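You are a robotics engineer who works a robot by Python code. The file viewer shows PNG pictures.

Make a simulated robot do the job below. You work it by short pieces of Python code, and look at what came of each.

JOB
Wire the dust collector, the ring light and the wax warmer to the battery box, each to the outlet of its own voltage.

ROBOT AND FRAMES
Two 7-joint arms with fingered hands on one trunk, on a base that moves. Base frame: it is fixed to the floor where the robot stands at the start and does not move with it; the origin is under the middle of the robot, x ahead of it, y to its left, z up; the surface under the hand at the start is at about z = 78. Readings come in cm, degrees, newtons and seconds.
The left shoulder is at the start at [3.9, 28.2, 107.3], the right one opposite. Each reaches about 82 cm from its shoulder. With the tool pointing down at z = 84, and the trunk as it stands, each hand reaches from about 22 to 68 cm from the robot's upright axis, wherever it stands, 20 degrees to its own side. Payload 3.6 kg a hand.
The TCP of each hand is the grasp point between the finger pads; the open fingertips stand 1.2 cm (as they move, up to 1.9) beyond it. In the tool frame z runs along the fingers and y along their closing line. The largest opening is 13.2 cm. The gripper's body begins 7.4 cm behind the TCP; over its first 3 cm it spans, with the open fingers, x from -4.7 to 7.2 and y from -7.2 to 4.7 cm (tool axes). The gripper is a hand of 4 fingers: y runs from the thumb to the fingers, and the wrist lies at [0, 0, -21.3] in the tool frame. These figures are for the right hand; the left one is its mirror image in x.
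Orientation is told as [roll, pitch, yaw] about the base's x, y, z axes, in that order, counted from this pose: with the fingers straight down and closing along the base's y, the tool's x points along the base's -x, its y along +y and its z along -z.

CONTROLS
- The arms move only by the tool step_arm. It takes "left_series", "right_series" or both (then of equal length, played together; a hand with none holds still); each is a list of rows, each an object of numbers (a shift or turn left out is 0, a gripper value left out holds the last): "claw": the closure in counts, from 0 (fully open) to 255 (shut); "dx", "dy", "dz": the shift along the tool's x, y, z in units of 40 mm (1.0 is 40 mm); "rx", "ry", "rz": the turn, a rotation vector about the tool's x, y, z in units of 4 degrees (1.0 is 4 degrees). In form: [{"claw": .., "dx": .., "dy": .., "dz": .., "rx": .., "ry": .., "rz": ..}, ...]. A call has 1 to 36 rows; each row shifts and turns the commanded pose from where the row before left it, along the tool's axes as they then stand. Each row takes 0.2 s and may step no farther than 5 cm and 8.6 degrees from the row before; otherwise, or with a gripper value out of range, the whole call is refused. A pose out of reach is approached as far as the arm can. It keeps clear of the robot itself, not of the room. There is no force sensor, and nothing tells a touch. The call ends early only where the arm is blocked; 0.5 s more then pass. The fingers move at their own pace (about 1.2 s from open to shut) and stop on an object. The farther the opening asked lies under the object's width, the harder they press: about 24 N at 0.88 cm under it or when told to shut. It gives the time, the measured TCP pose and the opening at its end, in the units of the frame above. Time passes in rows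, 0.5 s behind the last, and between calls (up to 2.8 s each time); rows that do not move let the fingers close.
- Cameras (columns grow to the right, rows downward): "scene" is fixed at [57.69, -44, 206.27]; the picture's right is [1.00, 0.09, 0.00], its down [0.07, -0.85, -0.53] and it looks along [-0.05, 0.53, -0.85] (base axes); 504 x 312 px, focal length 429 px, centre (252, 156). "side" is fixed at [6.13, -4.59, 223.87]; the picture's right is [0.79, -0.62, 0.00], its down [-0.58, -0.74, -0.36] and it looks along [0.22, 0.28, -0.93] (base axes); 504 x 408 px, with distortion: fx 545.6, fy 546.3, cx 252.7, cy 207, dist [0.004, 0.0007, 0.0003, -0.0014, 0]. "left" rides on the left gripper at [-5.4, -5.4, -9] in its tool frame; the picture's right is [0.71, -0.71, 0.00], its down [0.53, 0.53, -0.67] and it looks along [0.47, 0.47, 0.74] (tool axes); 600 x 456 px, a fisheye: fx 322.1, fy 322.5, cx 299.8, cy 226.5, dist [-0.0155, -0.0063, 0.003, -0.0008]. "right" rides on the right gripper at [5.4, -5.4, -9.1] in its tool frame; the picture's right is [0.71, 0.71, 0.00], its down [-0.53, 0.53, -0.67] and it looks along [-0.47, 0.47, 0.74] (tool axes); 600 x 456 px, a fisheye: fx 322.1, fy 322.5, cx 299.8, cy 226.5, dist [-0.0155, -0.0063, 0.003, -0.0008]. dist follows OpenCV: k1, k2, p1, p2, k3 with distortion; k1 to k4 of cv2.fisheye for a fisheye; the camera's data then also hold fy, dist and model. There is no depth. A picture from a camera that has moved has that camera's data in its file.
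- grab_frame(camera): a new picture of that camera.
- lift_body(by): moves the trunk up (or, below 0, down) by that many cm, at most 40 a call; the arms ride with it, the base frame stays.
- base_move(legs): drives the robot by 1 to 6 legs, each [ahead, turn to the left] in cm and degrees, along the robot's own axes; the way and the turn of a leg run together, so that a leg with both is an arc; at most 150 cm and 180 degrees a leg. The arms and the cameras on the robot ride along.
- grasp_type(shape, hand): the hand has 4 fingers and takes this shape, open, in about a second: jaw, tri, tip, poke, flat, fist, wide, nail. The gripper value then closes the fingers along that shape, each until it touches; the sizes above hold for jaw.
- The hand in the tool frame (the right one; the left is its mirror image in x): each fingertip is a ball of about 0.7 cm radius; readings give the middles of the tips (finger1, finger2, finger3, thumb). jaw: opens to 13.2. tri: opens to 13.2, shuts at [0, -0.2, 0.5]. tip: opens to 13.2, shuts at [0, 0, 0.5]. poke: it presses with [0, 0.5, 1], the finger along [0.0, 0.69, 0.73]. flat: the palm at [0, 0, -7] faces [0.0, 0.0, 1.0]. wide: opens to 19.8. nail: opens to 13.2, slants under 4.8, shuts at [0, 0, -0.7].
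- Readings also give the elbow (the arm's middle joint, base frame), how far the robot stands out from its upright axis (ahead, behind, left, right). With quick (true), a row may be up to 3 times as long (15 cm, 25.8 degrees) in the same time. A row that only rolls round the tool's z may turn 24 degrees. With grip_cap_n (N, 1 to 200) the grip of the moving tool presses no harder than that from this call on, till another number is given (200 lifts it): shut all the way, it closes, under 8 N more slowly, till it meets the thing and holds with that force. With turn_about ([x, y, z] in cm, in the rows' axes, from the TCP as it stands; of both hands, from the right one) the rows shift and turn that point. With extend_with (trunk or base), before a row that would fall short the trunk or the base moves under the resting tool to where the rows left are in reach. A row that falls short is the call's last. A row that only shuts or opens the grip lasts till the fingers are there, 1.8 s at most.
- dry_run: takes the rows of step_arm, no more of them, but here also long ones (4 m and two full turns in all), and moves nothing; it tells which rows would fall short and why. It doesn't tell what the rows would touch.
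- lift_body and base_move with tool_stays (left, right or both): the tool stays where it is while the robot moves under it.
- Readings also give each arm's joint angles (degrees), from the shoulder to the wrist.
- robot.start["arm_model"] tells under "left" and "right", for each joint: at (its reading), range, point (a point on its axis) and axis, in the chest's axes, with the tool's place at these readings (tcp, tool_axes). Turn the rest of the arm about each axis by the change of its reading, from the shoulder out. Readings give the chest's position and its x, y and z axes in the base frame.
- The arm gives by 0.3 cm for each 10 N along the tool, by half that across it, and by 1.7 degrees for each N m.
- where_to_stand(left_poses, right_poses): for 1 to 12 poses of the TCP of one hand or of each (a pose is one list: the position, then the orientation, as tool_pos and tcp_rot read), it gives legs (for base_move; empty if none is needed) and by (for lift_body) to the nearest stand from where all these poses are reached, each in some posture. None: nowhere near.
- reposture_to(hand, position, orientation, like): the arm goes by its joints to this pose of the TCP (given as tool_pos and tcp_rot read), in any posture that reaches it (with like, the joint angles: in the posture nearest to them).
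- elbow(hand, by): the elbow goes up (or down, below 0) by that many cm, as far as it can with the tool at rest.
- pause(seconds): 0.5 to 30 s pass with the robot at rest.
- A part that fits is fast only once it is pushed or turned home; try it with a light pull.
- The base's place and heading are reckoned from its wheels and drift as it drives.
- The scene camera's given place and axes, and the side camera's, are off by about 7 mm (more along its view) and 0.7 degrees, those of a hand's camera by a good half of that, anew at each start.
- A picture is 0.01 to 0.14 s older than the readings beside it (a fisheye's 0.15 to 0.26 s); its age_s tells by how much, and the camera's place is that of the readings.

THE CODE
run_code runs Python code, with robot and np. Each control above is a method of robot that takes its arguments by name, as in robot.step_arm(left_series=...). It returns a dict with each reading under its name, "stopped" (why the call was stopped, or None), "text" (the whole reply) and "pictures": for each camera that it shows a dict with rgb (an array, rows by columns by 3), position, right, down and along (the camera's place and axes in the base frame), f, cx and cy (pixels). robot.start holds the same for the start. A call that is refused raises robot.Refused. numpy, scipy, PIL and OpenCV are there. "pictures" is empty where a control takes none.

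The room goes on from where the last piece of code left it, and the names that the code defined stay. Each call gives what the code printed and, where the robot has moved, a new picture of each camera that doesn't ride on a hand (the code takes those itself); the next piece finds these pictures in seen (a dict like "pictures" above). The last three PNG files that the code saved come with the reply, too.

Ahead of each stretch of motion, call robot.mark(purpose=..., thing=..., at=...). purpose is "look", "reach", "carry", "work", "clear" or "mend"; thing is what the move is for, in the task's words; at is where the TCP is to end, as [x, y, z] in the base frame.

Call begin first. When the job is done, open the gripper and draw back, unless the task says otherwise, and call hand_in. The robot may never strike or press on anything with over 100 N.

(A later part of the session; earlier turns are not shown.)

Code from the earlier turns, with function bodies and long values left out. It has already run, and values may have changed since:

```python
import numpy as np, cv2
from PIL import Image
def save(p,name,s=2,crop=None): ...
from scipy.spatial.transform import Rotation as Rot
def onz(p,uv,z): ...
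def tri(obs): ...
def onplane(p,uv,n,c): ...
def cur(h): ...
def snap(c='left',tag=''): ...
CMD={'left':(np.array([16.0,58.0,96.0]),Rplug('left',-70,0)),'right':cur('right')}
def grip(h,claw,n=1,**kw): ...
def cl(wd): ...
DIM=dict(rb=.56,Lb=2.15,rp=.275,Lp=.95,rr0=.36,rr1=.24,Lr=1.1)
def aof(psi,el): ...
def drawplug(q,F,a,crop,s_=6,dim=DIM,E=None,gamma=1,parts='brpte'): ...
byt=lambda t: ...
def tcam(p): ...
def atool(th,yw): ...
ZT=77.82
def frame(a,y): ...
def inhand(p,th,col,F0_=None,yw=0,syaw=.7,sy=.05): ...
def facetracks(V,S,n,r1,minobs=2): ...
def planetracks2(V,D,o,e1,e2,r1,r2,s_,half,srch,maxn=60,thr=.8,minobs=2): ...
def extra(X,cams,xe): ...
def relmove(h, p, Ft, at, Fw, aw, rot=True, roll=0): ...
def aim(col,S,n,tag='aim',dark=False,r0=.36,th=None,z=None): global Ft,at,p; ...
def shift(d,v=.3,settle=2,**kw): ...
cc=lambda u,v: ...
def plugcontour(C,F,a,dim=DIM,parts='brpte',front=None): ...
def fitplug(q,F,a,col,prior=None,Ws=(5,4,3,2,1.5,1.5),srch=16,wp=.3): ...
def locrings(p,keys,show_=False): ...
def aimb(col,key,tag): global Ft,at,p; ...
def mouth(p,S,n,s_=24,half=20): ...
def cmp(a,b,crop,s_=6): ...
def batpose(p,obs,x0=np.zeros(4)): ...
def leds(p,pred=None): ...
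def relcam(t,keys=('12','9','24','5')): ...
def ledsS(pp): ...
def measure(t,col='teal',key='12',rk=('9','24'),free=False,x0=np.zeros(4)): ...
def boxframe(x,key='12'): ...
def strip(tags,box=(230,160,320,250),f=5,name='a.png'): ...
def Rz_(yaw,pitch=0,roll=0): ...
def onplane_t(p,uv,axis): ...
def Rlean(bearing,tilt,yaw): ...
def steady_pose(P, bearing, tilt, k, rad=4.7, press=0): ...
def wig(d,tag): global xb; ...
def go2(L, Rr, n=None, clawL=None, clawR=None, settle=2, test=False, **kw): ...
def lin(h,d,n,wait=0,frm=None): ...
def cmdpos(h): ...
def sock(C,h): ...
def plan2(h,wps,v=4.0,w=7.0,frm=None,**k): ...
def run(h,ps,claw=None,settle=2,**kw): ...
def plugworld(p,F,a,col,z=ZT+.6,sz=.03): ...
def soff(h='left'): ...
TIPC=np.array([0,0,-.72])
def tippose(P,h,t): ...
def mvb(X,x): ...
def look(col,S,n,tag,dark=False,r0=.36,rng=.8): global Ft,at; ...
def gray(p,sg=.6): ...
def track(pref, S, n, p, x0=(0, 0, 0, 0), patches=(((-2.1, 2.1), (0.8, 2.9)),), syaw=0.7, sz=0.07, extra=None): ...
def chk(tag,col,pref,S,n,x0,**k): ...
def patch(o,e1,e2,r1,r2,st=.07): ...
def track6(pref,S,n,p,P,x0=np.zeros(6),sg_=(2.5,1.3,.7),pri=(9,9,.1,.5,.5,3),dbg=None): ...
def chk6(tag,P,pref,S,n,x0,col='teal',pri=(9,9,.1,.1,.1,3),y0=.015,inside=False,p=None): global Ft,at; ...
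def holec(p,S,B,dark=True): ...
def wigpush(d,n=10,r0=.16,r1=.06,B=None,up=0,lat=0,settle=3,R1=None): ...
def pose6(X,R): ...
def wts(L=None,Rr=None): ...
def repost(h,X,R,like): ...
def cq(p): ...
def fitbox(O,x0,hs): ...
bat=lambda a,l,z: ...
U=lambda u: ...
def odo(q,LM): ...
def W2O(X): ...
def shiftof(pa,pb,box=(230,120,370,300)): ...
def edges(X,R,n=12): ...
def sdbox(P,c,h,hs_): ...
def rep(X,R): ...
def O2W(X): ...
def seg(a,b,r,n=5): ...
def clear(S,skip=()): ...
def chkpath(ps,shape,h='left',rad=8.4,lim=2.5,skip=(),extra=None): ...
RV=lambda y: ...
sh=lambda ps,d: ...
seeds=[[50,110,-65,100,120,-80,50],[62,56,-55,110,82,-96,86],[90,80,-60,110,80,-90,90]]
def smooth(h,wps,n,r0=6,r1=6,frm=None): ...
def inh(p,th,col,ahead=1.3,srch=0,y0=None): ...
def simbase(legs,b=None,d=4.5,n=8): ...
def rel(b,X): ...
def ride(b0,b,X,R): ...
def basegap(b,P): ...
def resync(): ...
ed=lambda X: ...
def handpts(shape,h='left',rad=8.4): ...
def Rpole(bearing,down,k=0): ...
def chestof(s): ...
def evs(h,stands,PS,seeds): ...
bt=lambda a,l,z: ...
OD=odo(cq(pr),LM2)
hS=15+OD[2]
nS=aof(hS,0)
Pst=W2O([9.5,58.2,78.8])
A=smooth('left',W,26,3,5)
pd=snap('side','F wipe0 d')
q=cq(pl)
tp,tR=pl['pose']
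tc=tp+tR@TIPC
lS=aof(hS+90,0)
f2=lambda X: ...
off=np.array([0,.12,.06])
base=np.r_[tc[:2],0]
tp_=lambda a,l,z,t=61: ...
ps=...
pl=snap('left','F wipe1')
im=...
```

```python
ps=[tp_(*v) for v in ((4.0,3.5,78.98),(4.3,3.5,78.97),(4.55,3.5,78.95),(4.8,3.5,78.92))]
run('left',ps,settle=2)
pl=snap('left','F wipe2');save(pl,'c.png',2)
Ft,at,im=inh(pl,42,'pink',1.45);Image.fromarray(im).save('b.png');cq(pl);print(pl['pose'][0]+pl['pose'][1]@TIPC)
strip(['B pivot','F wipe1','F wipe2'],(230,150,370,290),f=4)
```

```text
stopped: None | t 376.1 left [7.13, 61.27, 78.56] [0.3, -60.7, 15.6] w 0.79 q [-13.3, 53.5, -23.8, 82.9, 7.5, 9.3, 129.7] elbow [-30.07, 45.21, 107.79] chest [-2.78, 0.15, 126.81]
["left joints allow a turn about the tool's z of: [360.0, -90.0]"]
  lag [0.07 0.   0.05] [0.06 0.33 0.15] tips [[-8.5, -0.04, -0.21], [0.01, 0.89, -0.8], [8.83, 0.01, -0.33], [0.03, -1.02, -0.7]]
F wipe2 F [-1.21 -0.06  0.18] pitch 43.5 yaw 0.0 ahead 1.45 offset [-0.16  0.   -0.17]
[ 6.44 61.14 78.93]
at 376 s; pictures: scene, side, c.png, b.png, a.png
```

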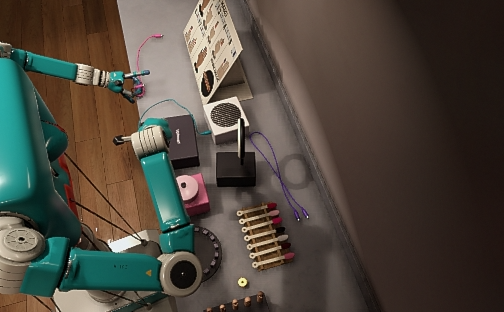

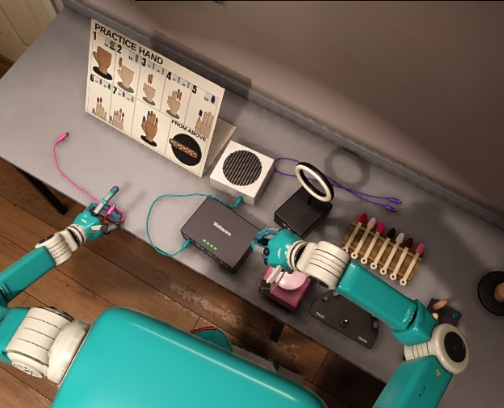

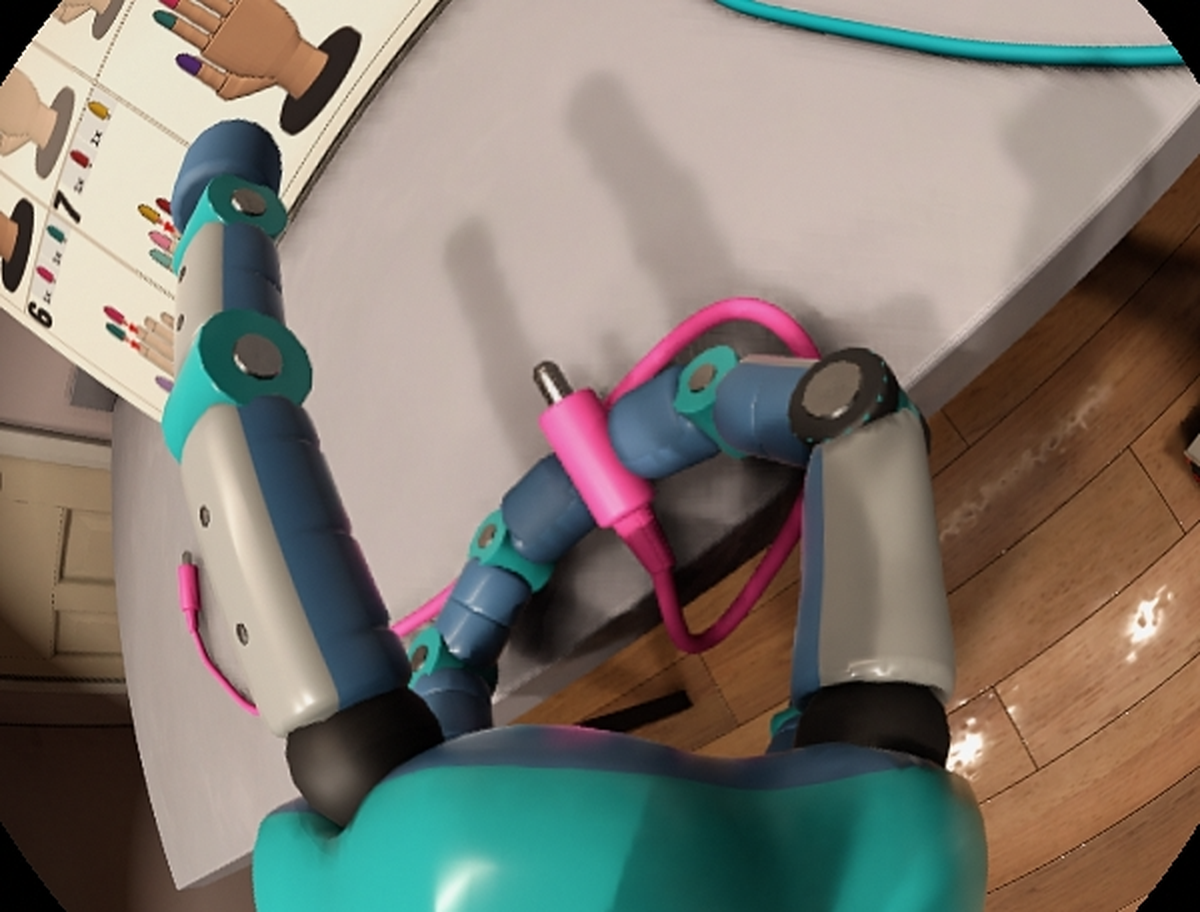

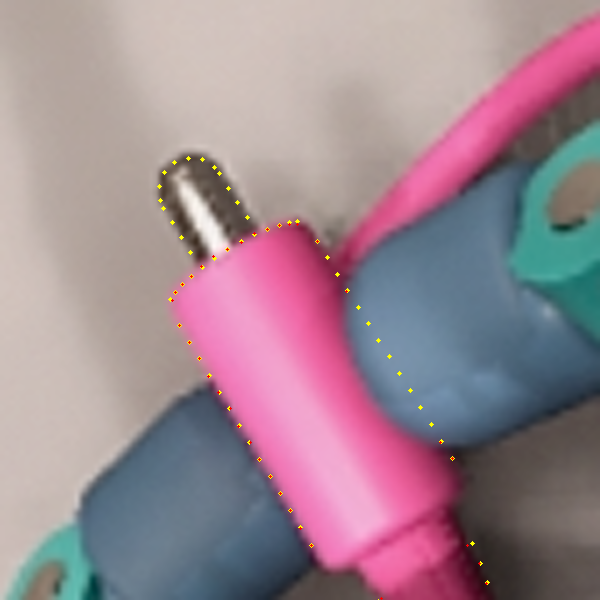

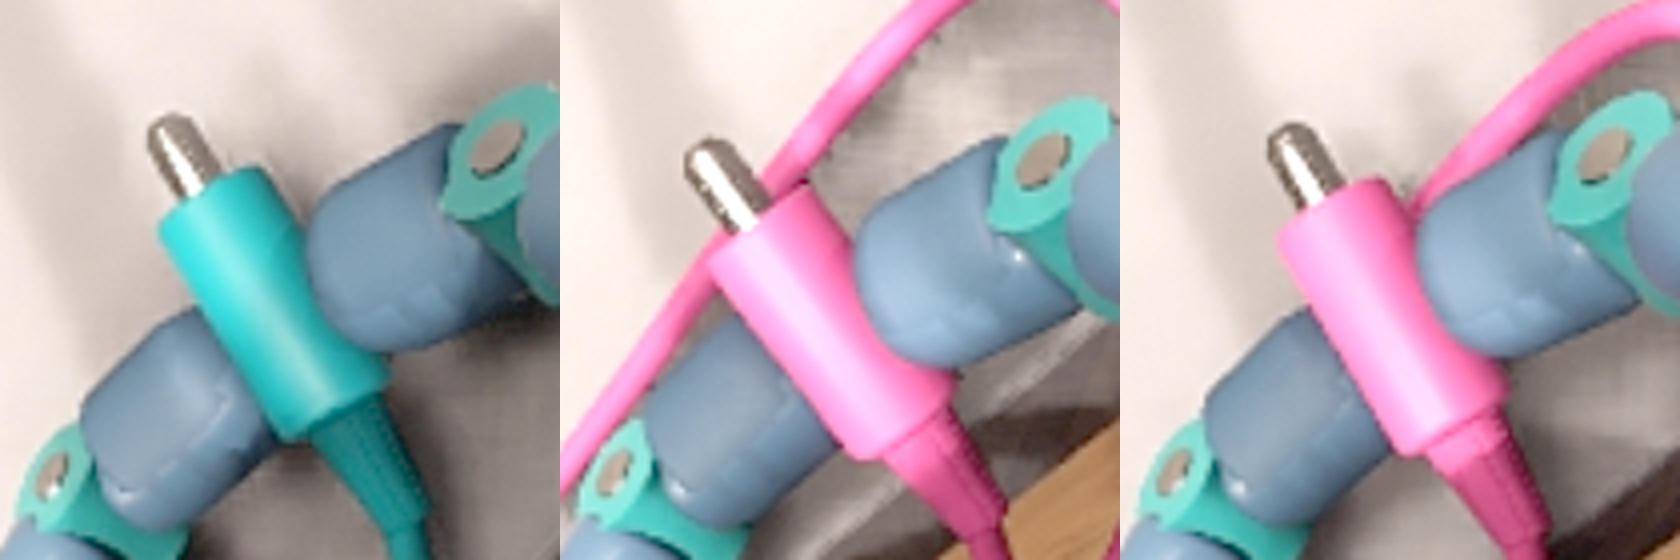

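```python
run('left',[tp_(4.8,3.5,78.93,t) for t in (62.5,64,65.5)],settle=1)
grip('left',255,n=3,grip_cap_n=18)
pl=snap('left','F 18N');Ft,at,im=inh(pl,47,'pink',1.45);Image.fromarray(im).save('b.png')
strip(['B 18N','F wipe2','F 18N'],(230,150,370,290),f=4)
```

```text
stopped: None | t 377.3 left [7.11, 61.2, 78.58] [0.1, -65.4, 15.8] w 0.79 q [-14.3, 49.1, -20.1, 79.2, 4.3, 15.6, 128.8] elbow [-30.34, 43.58, 106.42] chest [-3.02, 0.22, 126.87]
["left joints allow a turn about the tool's z of: [350.0, -90.0]"]
  lag [ 0.03 -0.07  0.01] [0.01 0.11 0.18] tips [[-8.6, -0.02, -0.18], [0.01, 0.89, -0.8], [8.65, 0.02, -0.25], [0.03, -1.02, -0.7]]
stopped: None | t 378.5 left [7.1, 61.19, 78.57] [0.1, -65.4, 15.8] w 0.58 q [-14.3, 49.2, -20.1, 79.3, 4.3, 15.5, 128.8] elbow [-30.34, 43.58, 106.42] chest [-3.02, 0.22, 126.87]
["left joints allow a turn about the tool's z of: [350.0, -90.0]"]
[[-7.58, -0.04, 0.3], [0.03, 1.02, -0.83], [7.62, 0.01, 0.47], [-0.07, -0.77, -0.74]]
F 18N F [-1.16  0.13  0.35] pitch 44.4 yaw -0.1 ahead 1.53 offset [-0.07  0.   -0.07]
at 379 s; pictures: scene, side, b.png, a.png
```

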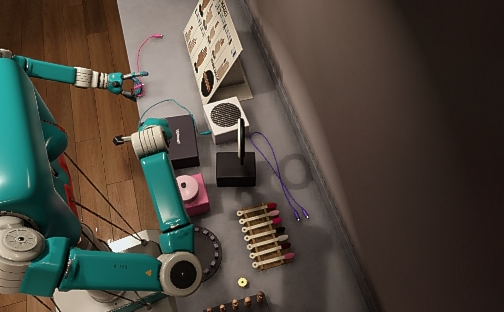

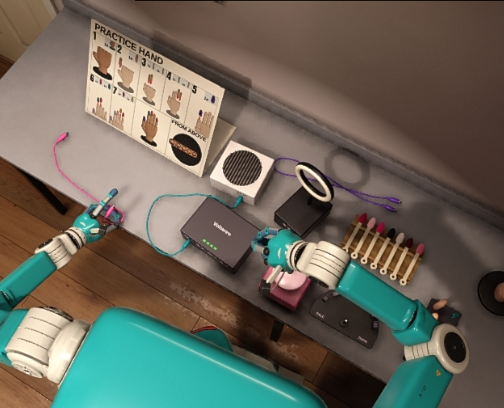

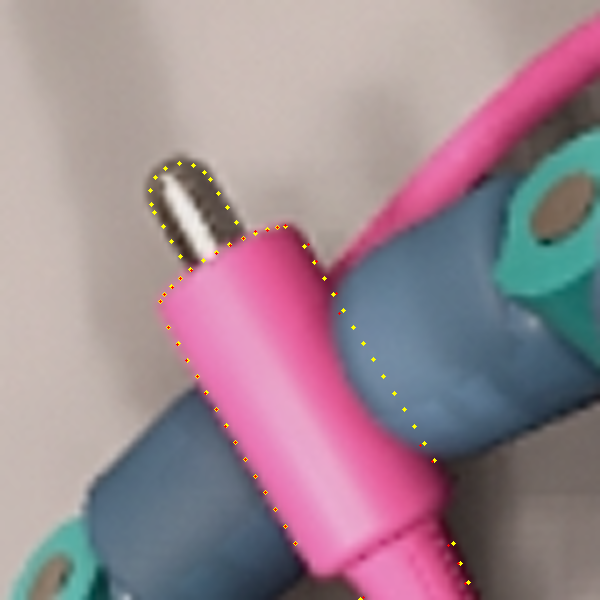

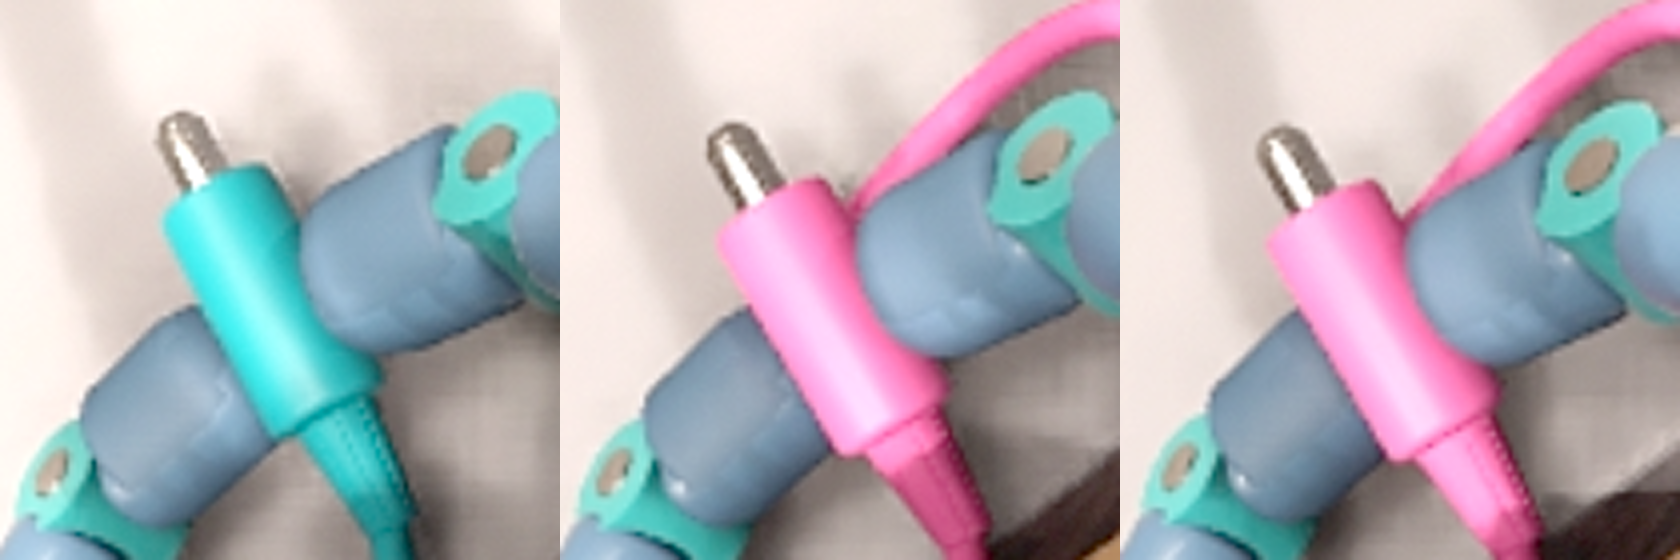

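```python
run('left',[tp_(*v) for v in ((4.9,3.5,78.9,67),(5.0,3.5,78.86,68.5),(5.0,3.5,78.85,70))],settle=3)
pl=snap('left','F 18Nb');Ft,at,im=inh(pl,49,'pink',1.5);Image.fromarray(im).save('b.png')
strip(['B 18N','F 18N','F 18Nb'],(230,150,370,290),f=4)
```

```text
stopped: None | t 380.2 left [7.2, 61.29, 78.65] [0.1, -69.8, 15.7] w 0.01 q [-14.2, 45.9, -18.0, 75.5, 4.0, 21.4, 126.3] elbow [-29.89, 42.54, 104.78] chest [-3.04, 0.19, 126.87]
["left joints allow a turn about the tool's z of: [340.0, -80.0]"]
  lag [-0.09 -0.04  0.11] [-0.02  0.2   0.08] tips [[-9.56, -0.06, -0.99], [0.02, 0.37, -0.39], [9.49, 0.07, -0.84], [0.05, -0.59, -0.43]]
F 18Nb F [-1.11 -0.11  0.65] pitch 48.3 yaw 0.0 ahead 1.71 offset [ 0.03 -0.    0.02]
at 381 s; pictures: scene, side, b.png, a.png
```

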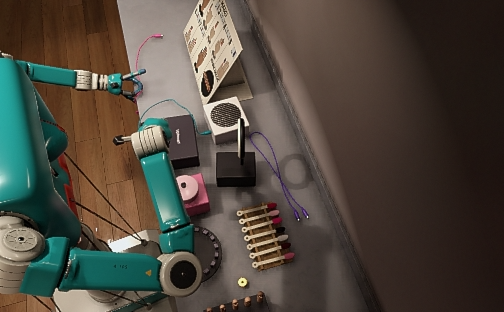

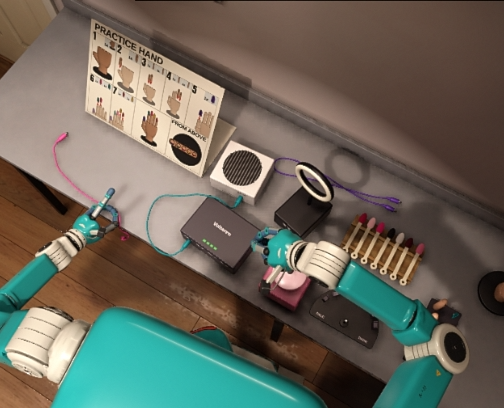

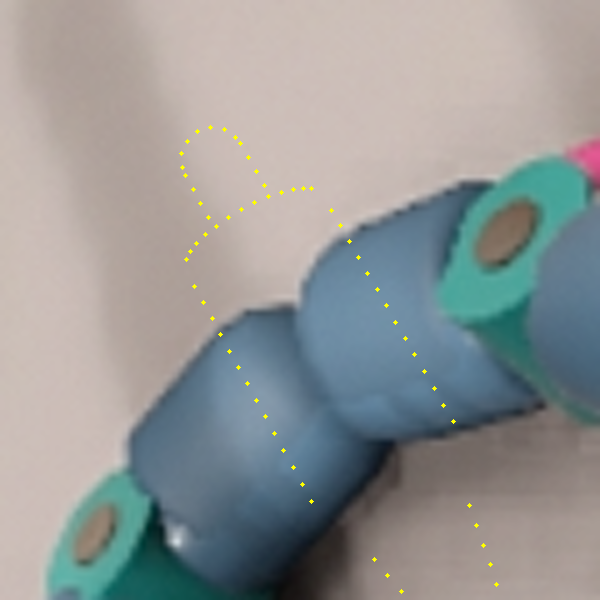

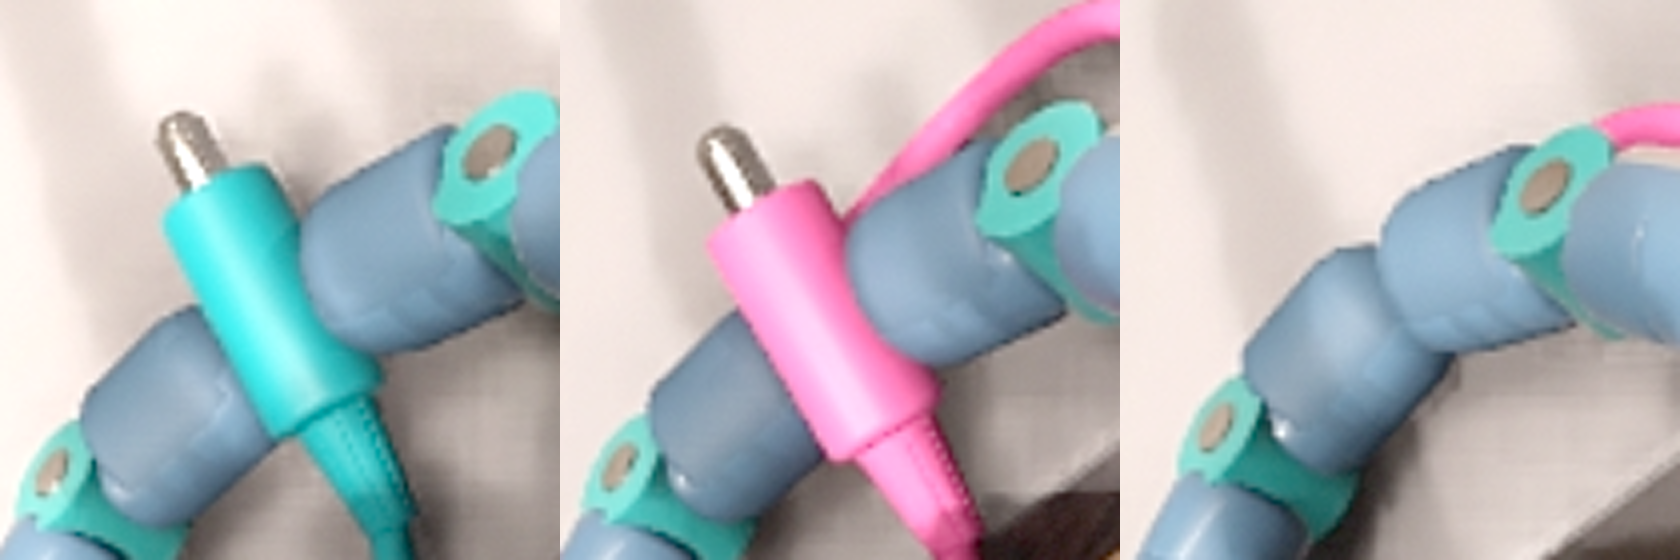

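```python
pl=snap('left','H0');pd=snap('side','H0 d');ps=snap('scene','H0 s');pr=snap('right','H0 r')
save(pl,'c.png',2);save(ps,'a.png',10,(100,60,190,150));save(pd,'b.png',10,(70,180,170,270))
for t,th in (('nail closed',39),('nail lifted',39),('A 8N',44),('A 18N',44),('push4',44),('B closed',0),('B pivot',42),('B 18N',48),('D push',41),('F closed',0),('F up',-8),('F wipe0',-12),('F wipe1',31),('F wipe2',43),('F 18N',44)):
    p_=byt(t);col='pink' if t[0]=='F' else 'teal';yc=(p_['tips'][1,1]+p_['tips'][3,1])/2
    F,a,E,_=fitplug(tcam(p_),np.array([0,0,-.5])+1.5*atool(th,0),atool(th,0),col,lambda F,a:[((F-1.5*a)[1]-yc)/.05,np.degrees(a[1])/.7]*3,srch=0 if col=='pink' else 12)
    p=np.arctan2(a[2],-a[0]);print(t,'pitch %.0f'%np.degrees(p),'perp offset from (0,-.3): %.2f'%((F-[0,0,-.3])@[np.sin(p),0,np.cos(p)]),'ahead %.2f'%((F-[0,0,-.3])@a),'width %.2f'%(p_['tips'][1,1]-p_['tips'][3,1]-1.4),'yc %.2f'%yc)
```

```text
nail closed pitch 45 perp offset from (0,-.3): -0.10 ahead 1.27 width 0.85 yc -0.02
nail lifted pitch 43 perp offset from (0,-.3): 0.00 ahead 1.34 width 0.81 yc 0.03
A 8N pitch 31 perp offset from (0,-.3): -0.19 ahead 1.67 width 0.86 yc -0.01
A 18N pitch 37 perp offset from (0,-.3): -0.31 ahead 1.54 width 0.59 yc -0.05
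push4 pitch 37 perp offset from (0,-.3): -0.32 ahead 1.44 width 0.68 yc 0.00
B closed pitch -0 perp offset from (0,-.3): -0.28 ahead 1.72 width 1.07 yc 0.01
B pivot pitch 43 perp offset from (0,-.3): -0.25 ahead 1.36 width 0.45 yc -0.02
B 18N pitch 49 perp offset from (0,-.3): -0.33 ahead 1.32 width 0.51 yc -0.05
D push pitch 44 perp offset from (0,-.3): -0.66 ahead 0.95 width 0.28 yc 0.00
F closed pitch -1 perp offset from (0,-.3): -0.27 ahead 1.55 width 0.71 yc -0.01
F up pitch -8 perp offset from (0,-.3): -0.21 ahead 1.63 width 0.72 yc 0.04
F wipe0 pitch -12 perp offset from (0,-.3): -0.22 ahead 1.53 width 0.71 yc 0.05
F wipe1 pitch 31 perp offset from (0,-.3): -0.48 ahead 1.26 width 0.42 yc -0.02
F wipe2 pitch 43 perp offset from (0,-.3): -0.49 ahead 1.21 width 0.51 yc -0.07
F 18N pitch 44 perp offset from (0,-.3): -0.35 ahead 1.28 width 0.39 yc 0.12
at 381 s; pictures: c.png, a.png, b.png
```

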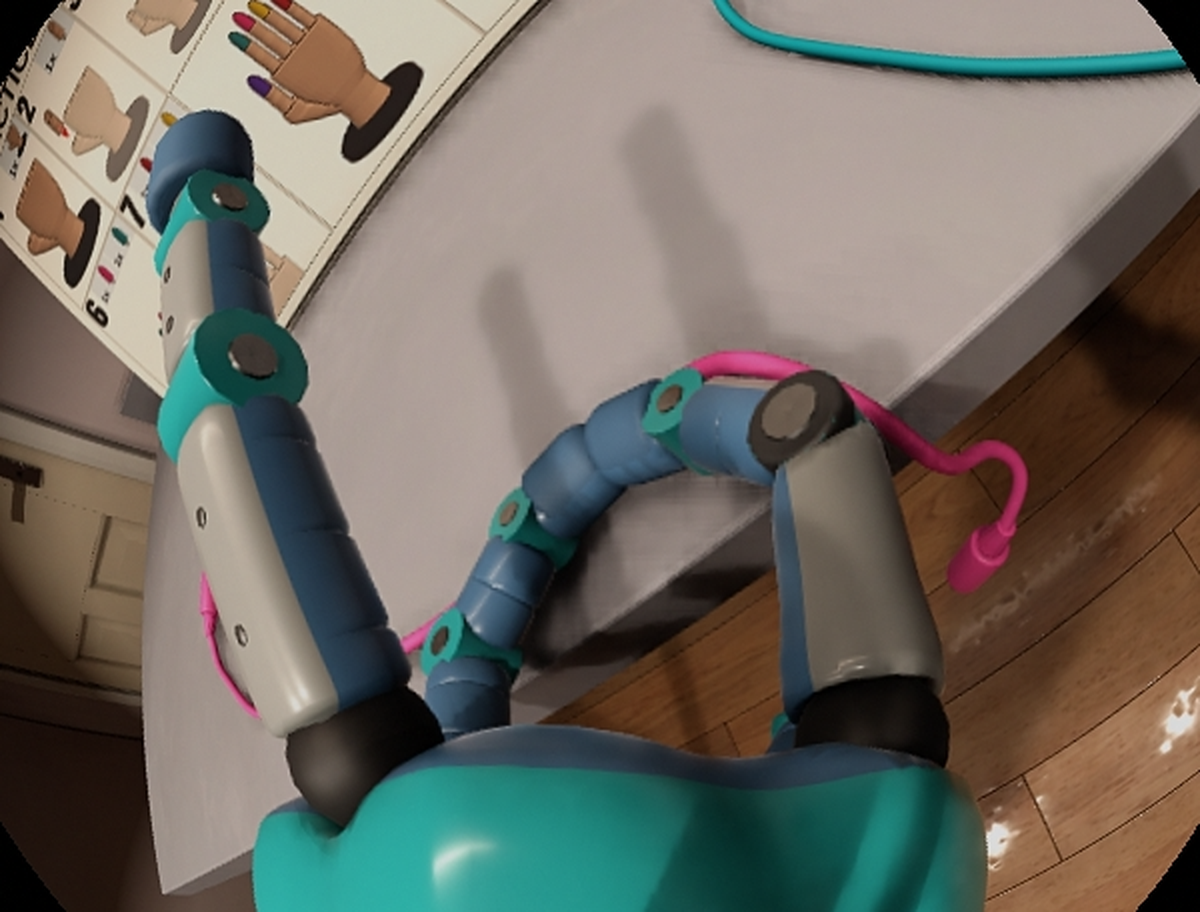

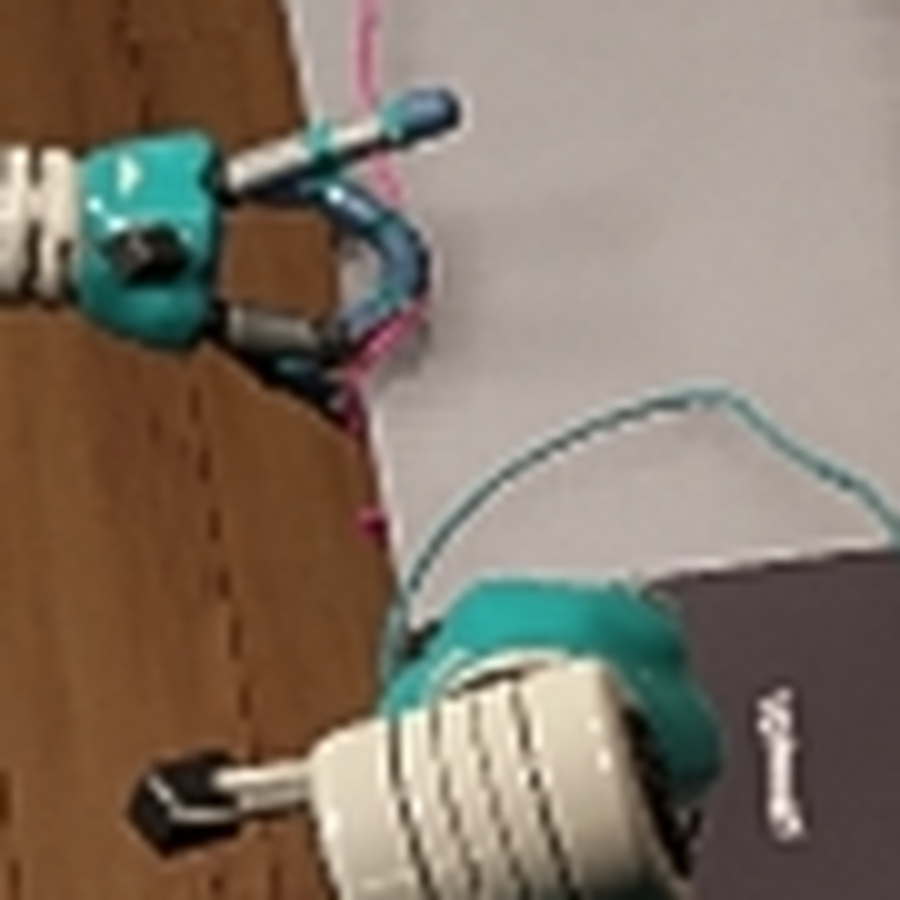

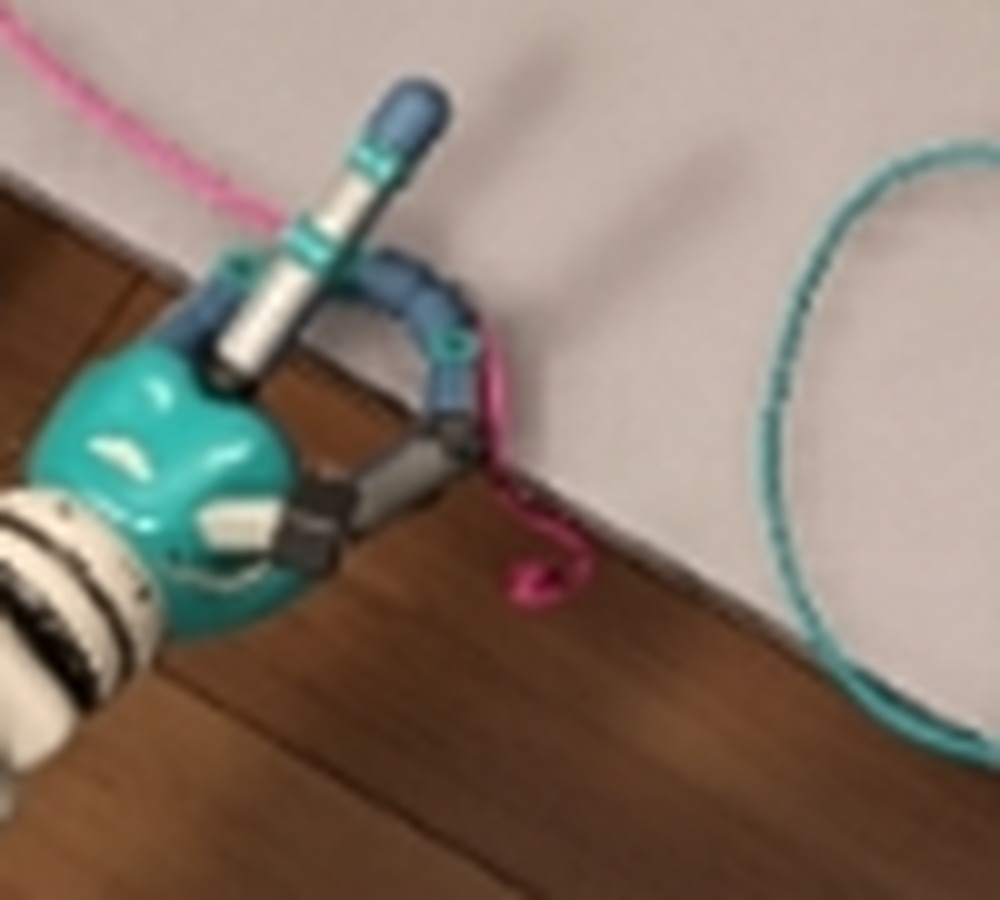

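```python
OD0=OD.copy()
def cqw(p):
    # camera in the odometry frame (fixed cameras are in the world frame)
    q=dict(cq(p))
    if p['cam'] in('scene','side'):
        Rz=Rot.from_euler('z',OD[2],degrees=True);q['position']=W2O(q['position'])
        for k in('right','down','along'): q[k]=Rz.apply(q[k])
    return q
ql,qd,qs=cqw(pl),cqw(pd),cqw(ps);ud=lambda u:np.array(u)/10+[70,180]-.45;us=lambda u:np.array(u)/10+[100,60]-.45
nE=aof(21.3+OD[2],0);lE=aof(111.3+OD[2],0);E0=onz(ql,U((900,390)),ZT);fe=lambda X:np.round([(X-E0)@nE,(X-E0)@lE,X[2]-ZT],1)
print('E0',E0,'hand',fe(cur('left')[0]))
Xb_,e=tri([(ql,U((976,564))),(qd,ud((532,586))),(qs,us((375,522)))]);print('body',Xb_,fe(Xb_),e)
best=[]
for hd in range(0,360,45):
    for el in (-20,-50,-75):
        a0=aof(hd,el)
        try: F,a,E,_=fitplug(ql,Xb_+1.15*a0,a0,'pink',lambda F,a:list((F-1.15*a-Xb_)/.5),srch=6)
        except Exception as ex: continue
        best.append((E[2].sum(),F,a,E))
best.sort(key=lambda b:-b[0])
for b in best[:5]: print(round(b[0],1),fe(b[1]),'heading %.0f el %.0f'%(np.degrees(np.arctan2(b[2][1],b[2][0])),np.degrees(np.arcsin(b[2][2]))))
_,FH,aH,E=best[0];Image.fromarray(drawplug(ql,FH,aH,(450,230,530,310),9,DIM,E,gamma=.8)).save('a.png')
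save(pl,'b.png',6,(400,170,560,320))
```

```text
E0 [ 6.59 55.73 77.82] hand [2.7 4.9 0.8]
body [ 4.66 56.26 69.34] [-1.6  1.2 -8.5] [[-0.1, 2.4], [0.6, -0.3], [-0.2, -0.0]]
50.6 [-1.3  1.7 -9.9] heading 106 el -58
50.6 [-1.3  1.7 -9.9] heading 106 el -58
50.5 [-1.3  1.7 -9.9] heading 106 el -58
50.5 [-1.3  1.7 -9.9] heading 106 el -58
50.4 [-1.3  1.7 -9.9] heading 108 el -56
at 381 s; pictures: a.png, b.png
```

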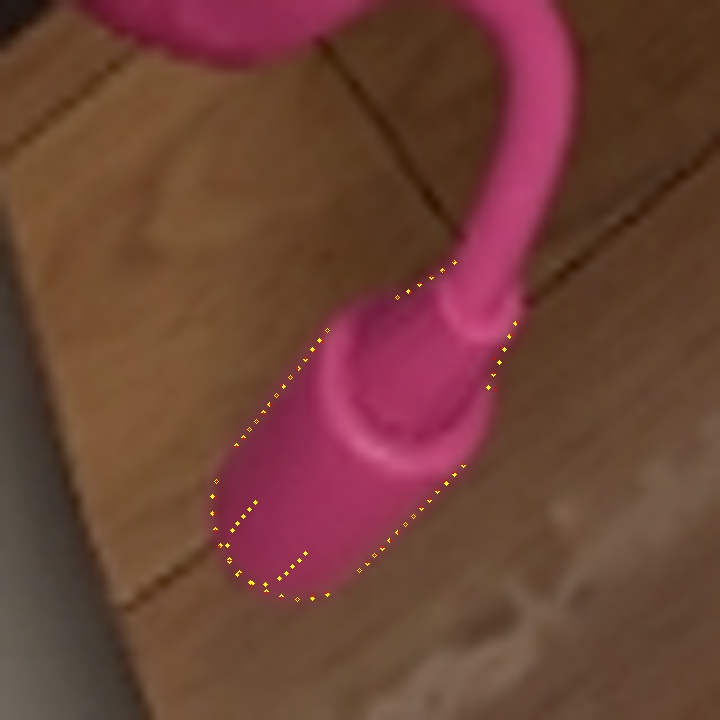

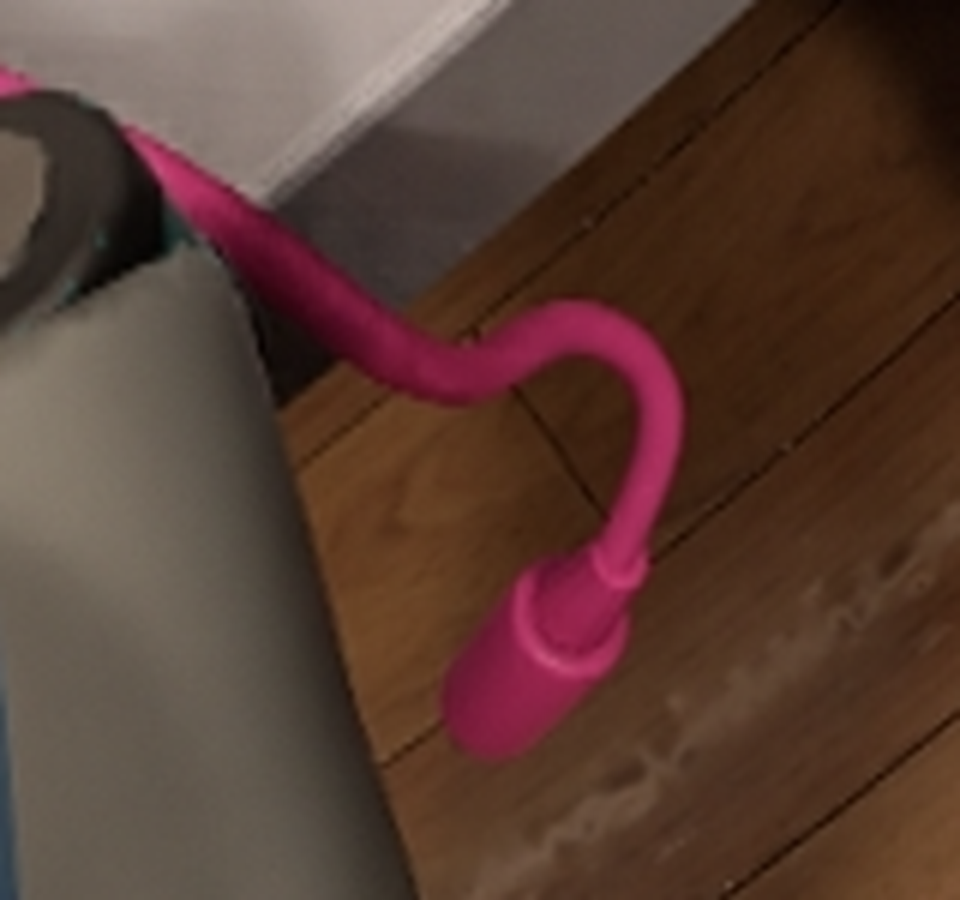

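```python
X0,R0=CMD['left']
robot.mark(purpose='mend',thing='pink plug (hanging at the table edge)',at=[float(v) for v in FH-1.65*aH])
ps=[(X0+[0,0,.7],R0),(X0+[0,0,1.6]-.3*nE,R0),(X0+[0,0,2.2]-2*nE,R0),(X0+[0,0,2.2]-4.5*nE,R0),(X0+[0,0,1.5]-7*nE-.5*lE,R0),(X0+[0,0,.5]-9*nE-1*lE,R0)]
chkpath(ps,'nail');run('left',ps,claw=[255,255,235,215,200,cl(3.2)],settle=3,grip_cap_n=5)
pl=snap('left','H1');pd=snap('side','H1 d');ps_=snap('scene','H1 s')
save(pl,'c.png',2);save(pd,'b.png',7,(30,120,180,270))
```

```text
clear {'table': (0.97, 0)}
stopped: None | t 383.7 left [-0.51, 57.14, 78.97] [0.0, -69.8, 15.7] w 3.19 q [-28.6, 44.8, -11.6, 83.2, 2.1, 25.9, 123.9] elbow [-35.62, 38.25, 106.54] chest [-3.03, 0.21, 126.89]
["left joints allow a turn about the tool's z of: [340.0, -90.0]"]
  lag [ 0.17  0.11 -0.07] [-0.05  0.19 -0.01] tips [[-9.42, -0.07, -0.66], [0.0, 2.21, -0.65], [9.48, -0.04, -0.79], [-0.01, -2.2, -0.54]]
at 384 s; pictures: scene, side, c.png, b.png
```

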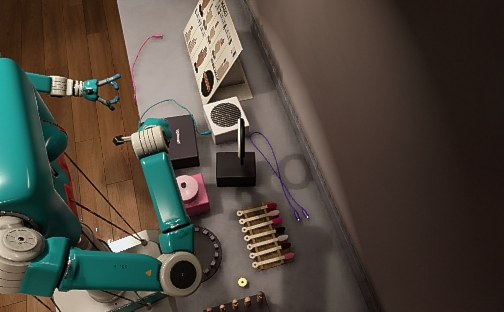

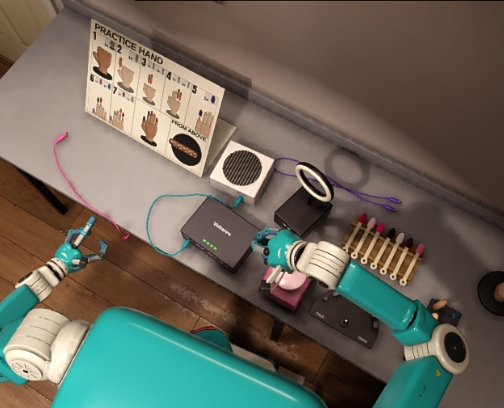

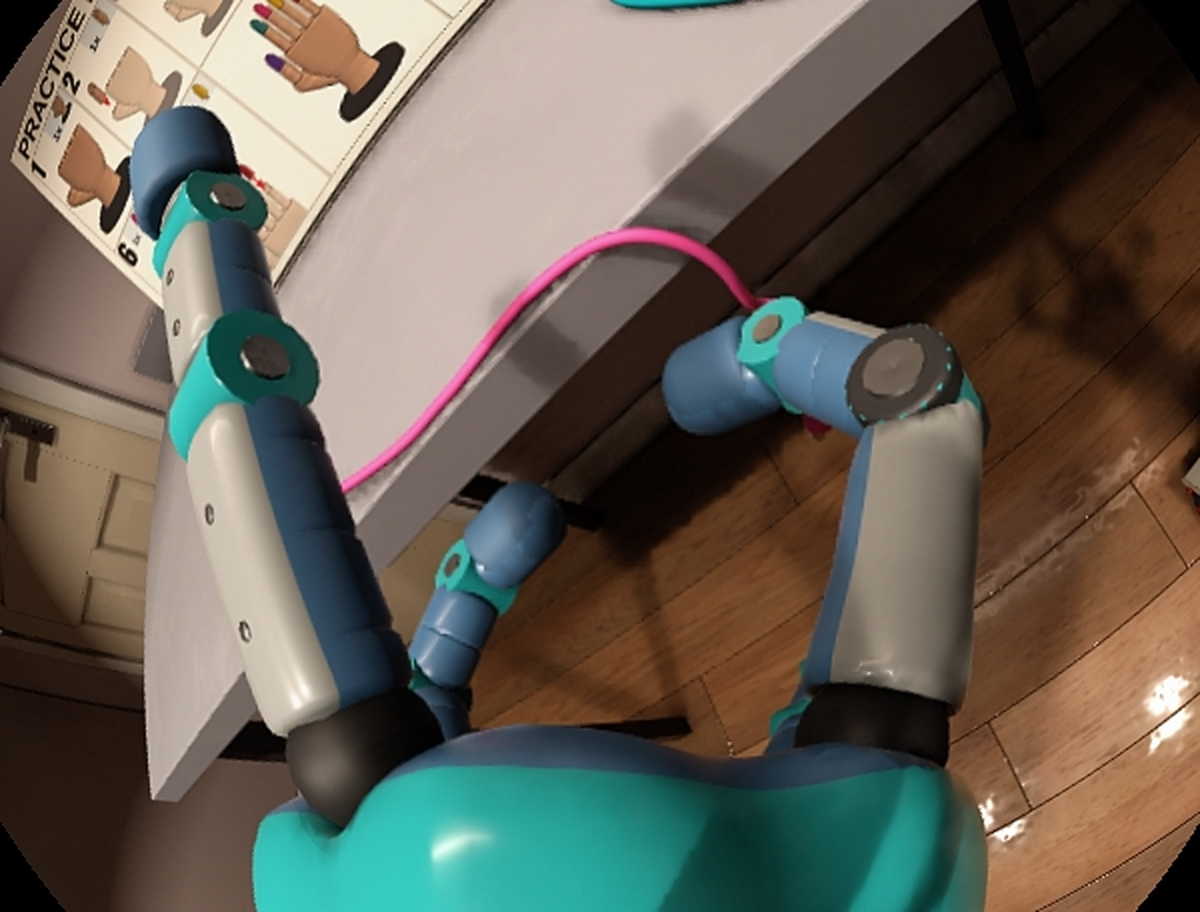

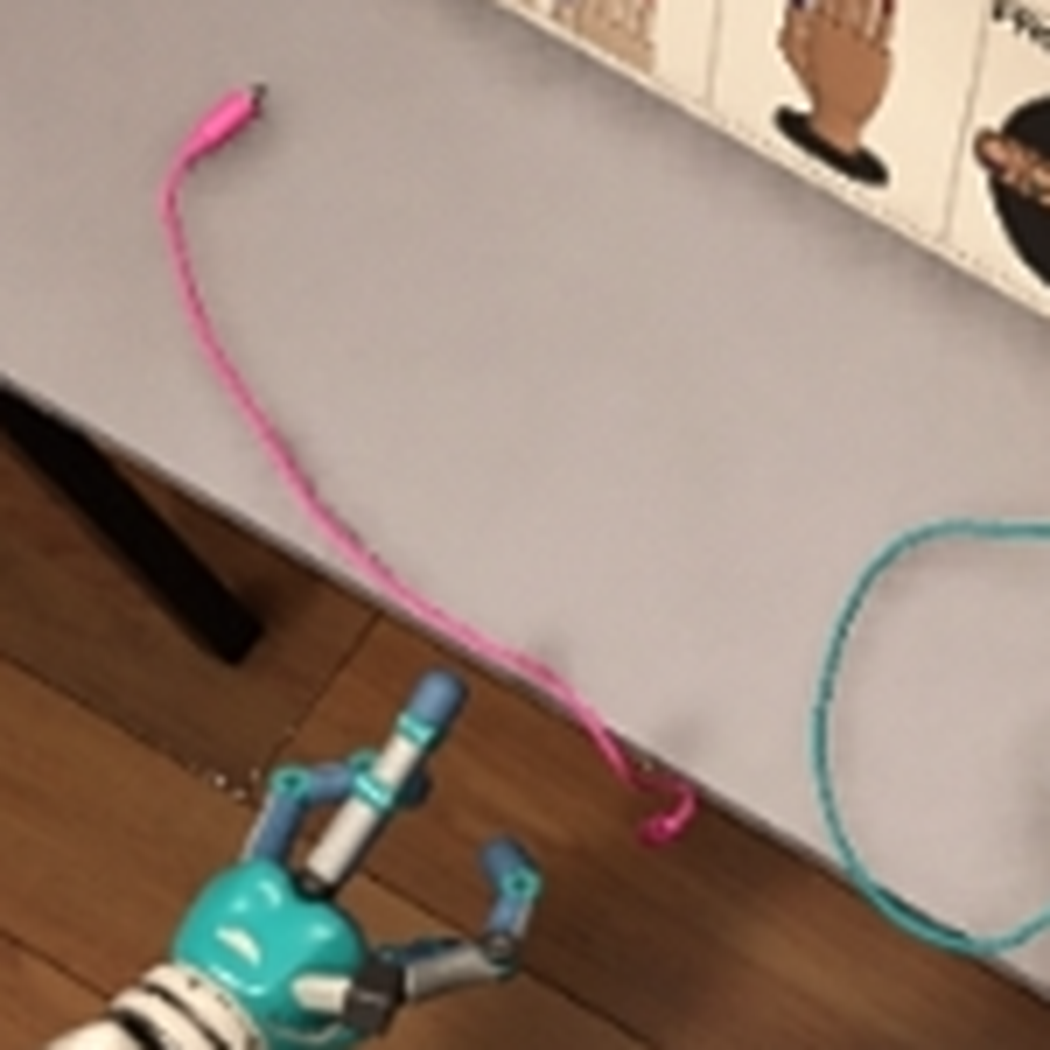

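```python
save(ps_,'a.png',12,(110,60,170,130));save(pl,'b.png',8,(350,130,450,240))
ql,qd=cqw(pl),cqw(pd);print(tri([(ql,U((818,436))),(qd,np.array([652,834])/7+[30,120]-.43)]))
Pn,e=tri([(ql,U((818,436))),(qd,np.array([652,834])/7+[30,120]-.43)]);print(fe(Pn))
def Rgrab(a,u,p=0):
    a=np.array(a,float)/np.linalg.norm(a);u=np.array(u,float);u=u-a*(a@u);u/=np.linalg.norm(u);p=np.radians(p)
    z=a*np.sin(p)-u*np.cos(p);x=-(a*np.cos(p)+u*np.sin(p));return np.stack([x,np.cross(z,x),z],1)
aH=aof(108,-60);PH=Pn-2.6*aH;print(fe(PH));vH=np.cross(aH,nE);vH*=np.sign(vH[2])
X0,R0=CMD['left']
for p in (0,20,47):
  for rho in (-40,-20,0,20,40):
    R=Rgrab(aH,-nE*np.cos(np.radians(rho))+vH*np.sin(np.radians(rho)),p);X=PH-R@[0,0,-.22]
    H=handpts('nail');d=clear(np.c_[X+H[:,:3]@R.T,H[:,3]])['table']
    mg,Q,P=evs('left',[(-2.96,-.29,29,126.9)],[(X,R)],seeds+[[-20,40,-10,80,100,20,160],[-20,40,-10,80,-60,20,-20],[-20,40,-10,80,0,20,-80]])
    print(p,rho,'table %.1f'%d,'margin',mg.round(0),Q[0,0].round(0),'turn',Rot.from_matrix(R0.T@R).as_rotvec(degrees=True).round(0))
```

```text
(array([ 4.34, 57.95, 64.83]), [[-0.1, 0.0], [0.0, 0.0]])
[ -1.3   2.9 -13. ]
[ -1.3   1.6 -10.7]
0 -40 table 0.8 margin [[-7.]] [  16.   19. -103.   24.  -44.  -95.   59.] turn [  40.  -67. -140.]
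0 -20 table 0.9 margin [[-5.]] [ 11.  16. -99.   6. -67. -84.  70.] turn [  33.  -41. -146.]
0 0 table 1.0 margin [[-3.]] [ 11.  22. -99.   7. -87. -79.  76.] turn [  27.  -14. -148.]
0 20 table 0.9 margin [[-3.]] [ 12.  25. -25.   2.  -3.  77. -91.] turn [  19.   11. -147.]
0 40 table 0.8 margin [[-3.]] [ 16.  31. -44.   2.  -6.  78. -82.] turn [  12.   36. -141.]
20 -40 table -1.6 margin [[-2.]] [ 15.   7. -91.   3. -48. -76.  63.] turn [  15.  -74. -151.]
20 -20 table -1.3 margin [[21.]] [ 12.  22. -88.  23. -68. -73.  57.] turn [   8.  -47. -154.]
20 0 table -0.8 margin [[40.]] [ 12.  38. -89.  42. -83. -64.  53.] turn [   0.  -21. -152.]
20 20 table -0.3 margin [[45.]] [  15.   46.  -91.   47. -101.  -52.   61.] turn [  -6.    4. -147.]
20 40 table -0.1 margin [[42.]] [  23.   50. -102.   44. -120.  -48.   77.] turn [ -13.   28. -139.]
47 -40 table -1.0 margin [[39.]] [ -5.  16. -24.  59. -74. -52.  12.] turn [ 21.  80. 159.]
47 -20 table -0.5 margin [[49.]] [ 16.  43. -84.  69. -36. -66.  22.] turn [ -30.  -54. -158.]
47 0 table -0.2 margin [[62.]] [ 16.  51. -85.  75. -40. -51.  12.] turn [ -36.  -30. -151.]
47 20 table 0.2 margin [[67.]] [  3.  52. -58.  77. -39. -24. -21.] turn [ -41.   -6. -142.]
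47 40 table 0.3 margin [[69.]] [  7.  57. -59.  75.   3. -11. -72.] turn [ -44.   15. -130.]
at 384 s; pictures: a.png, b.png
```

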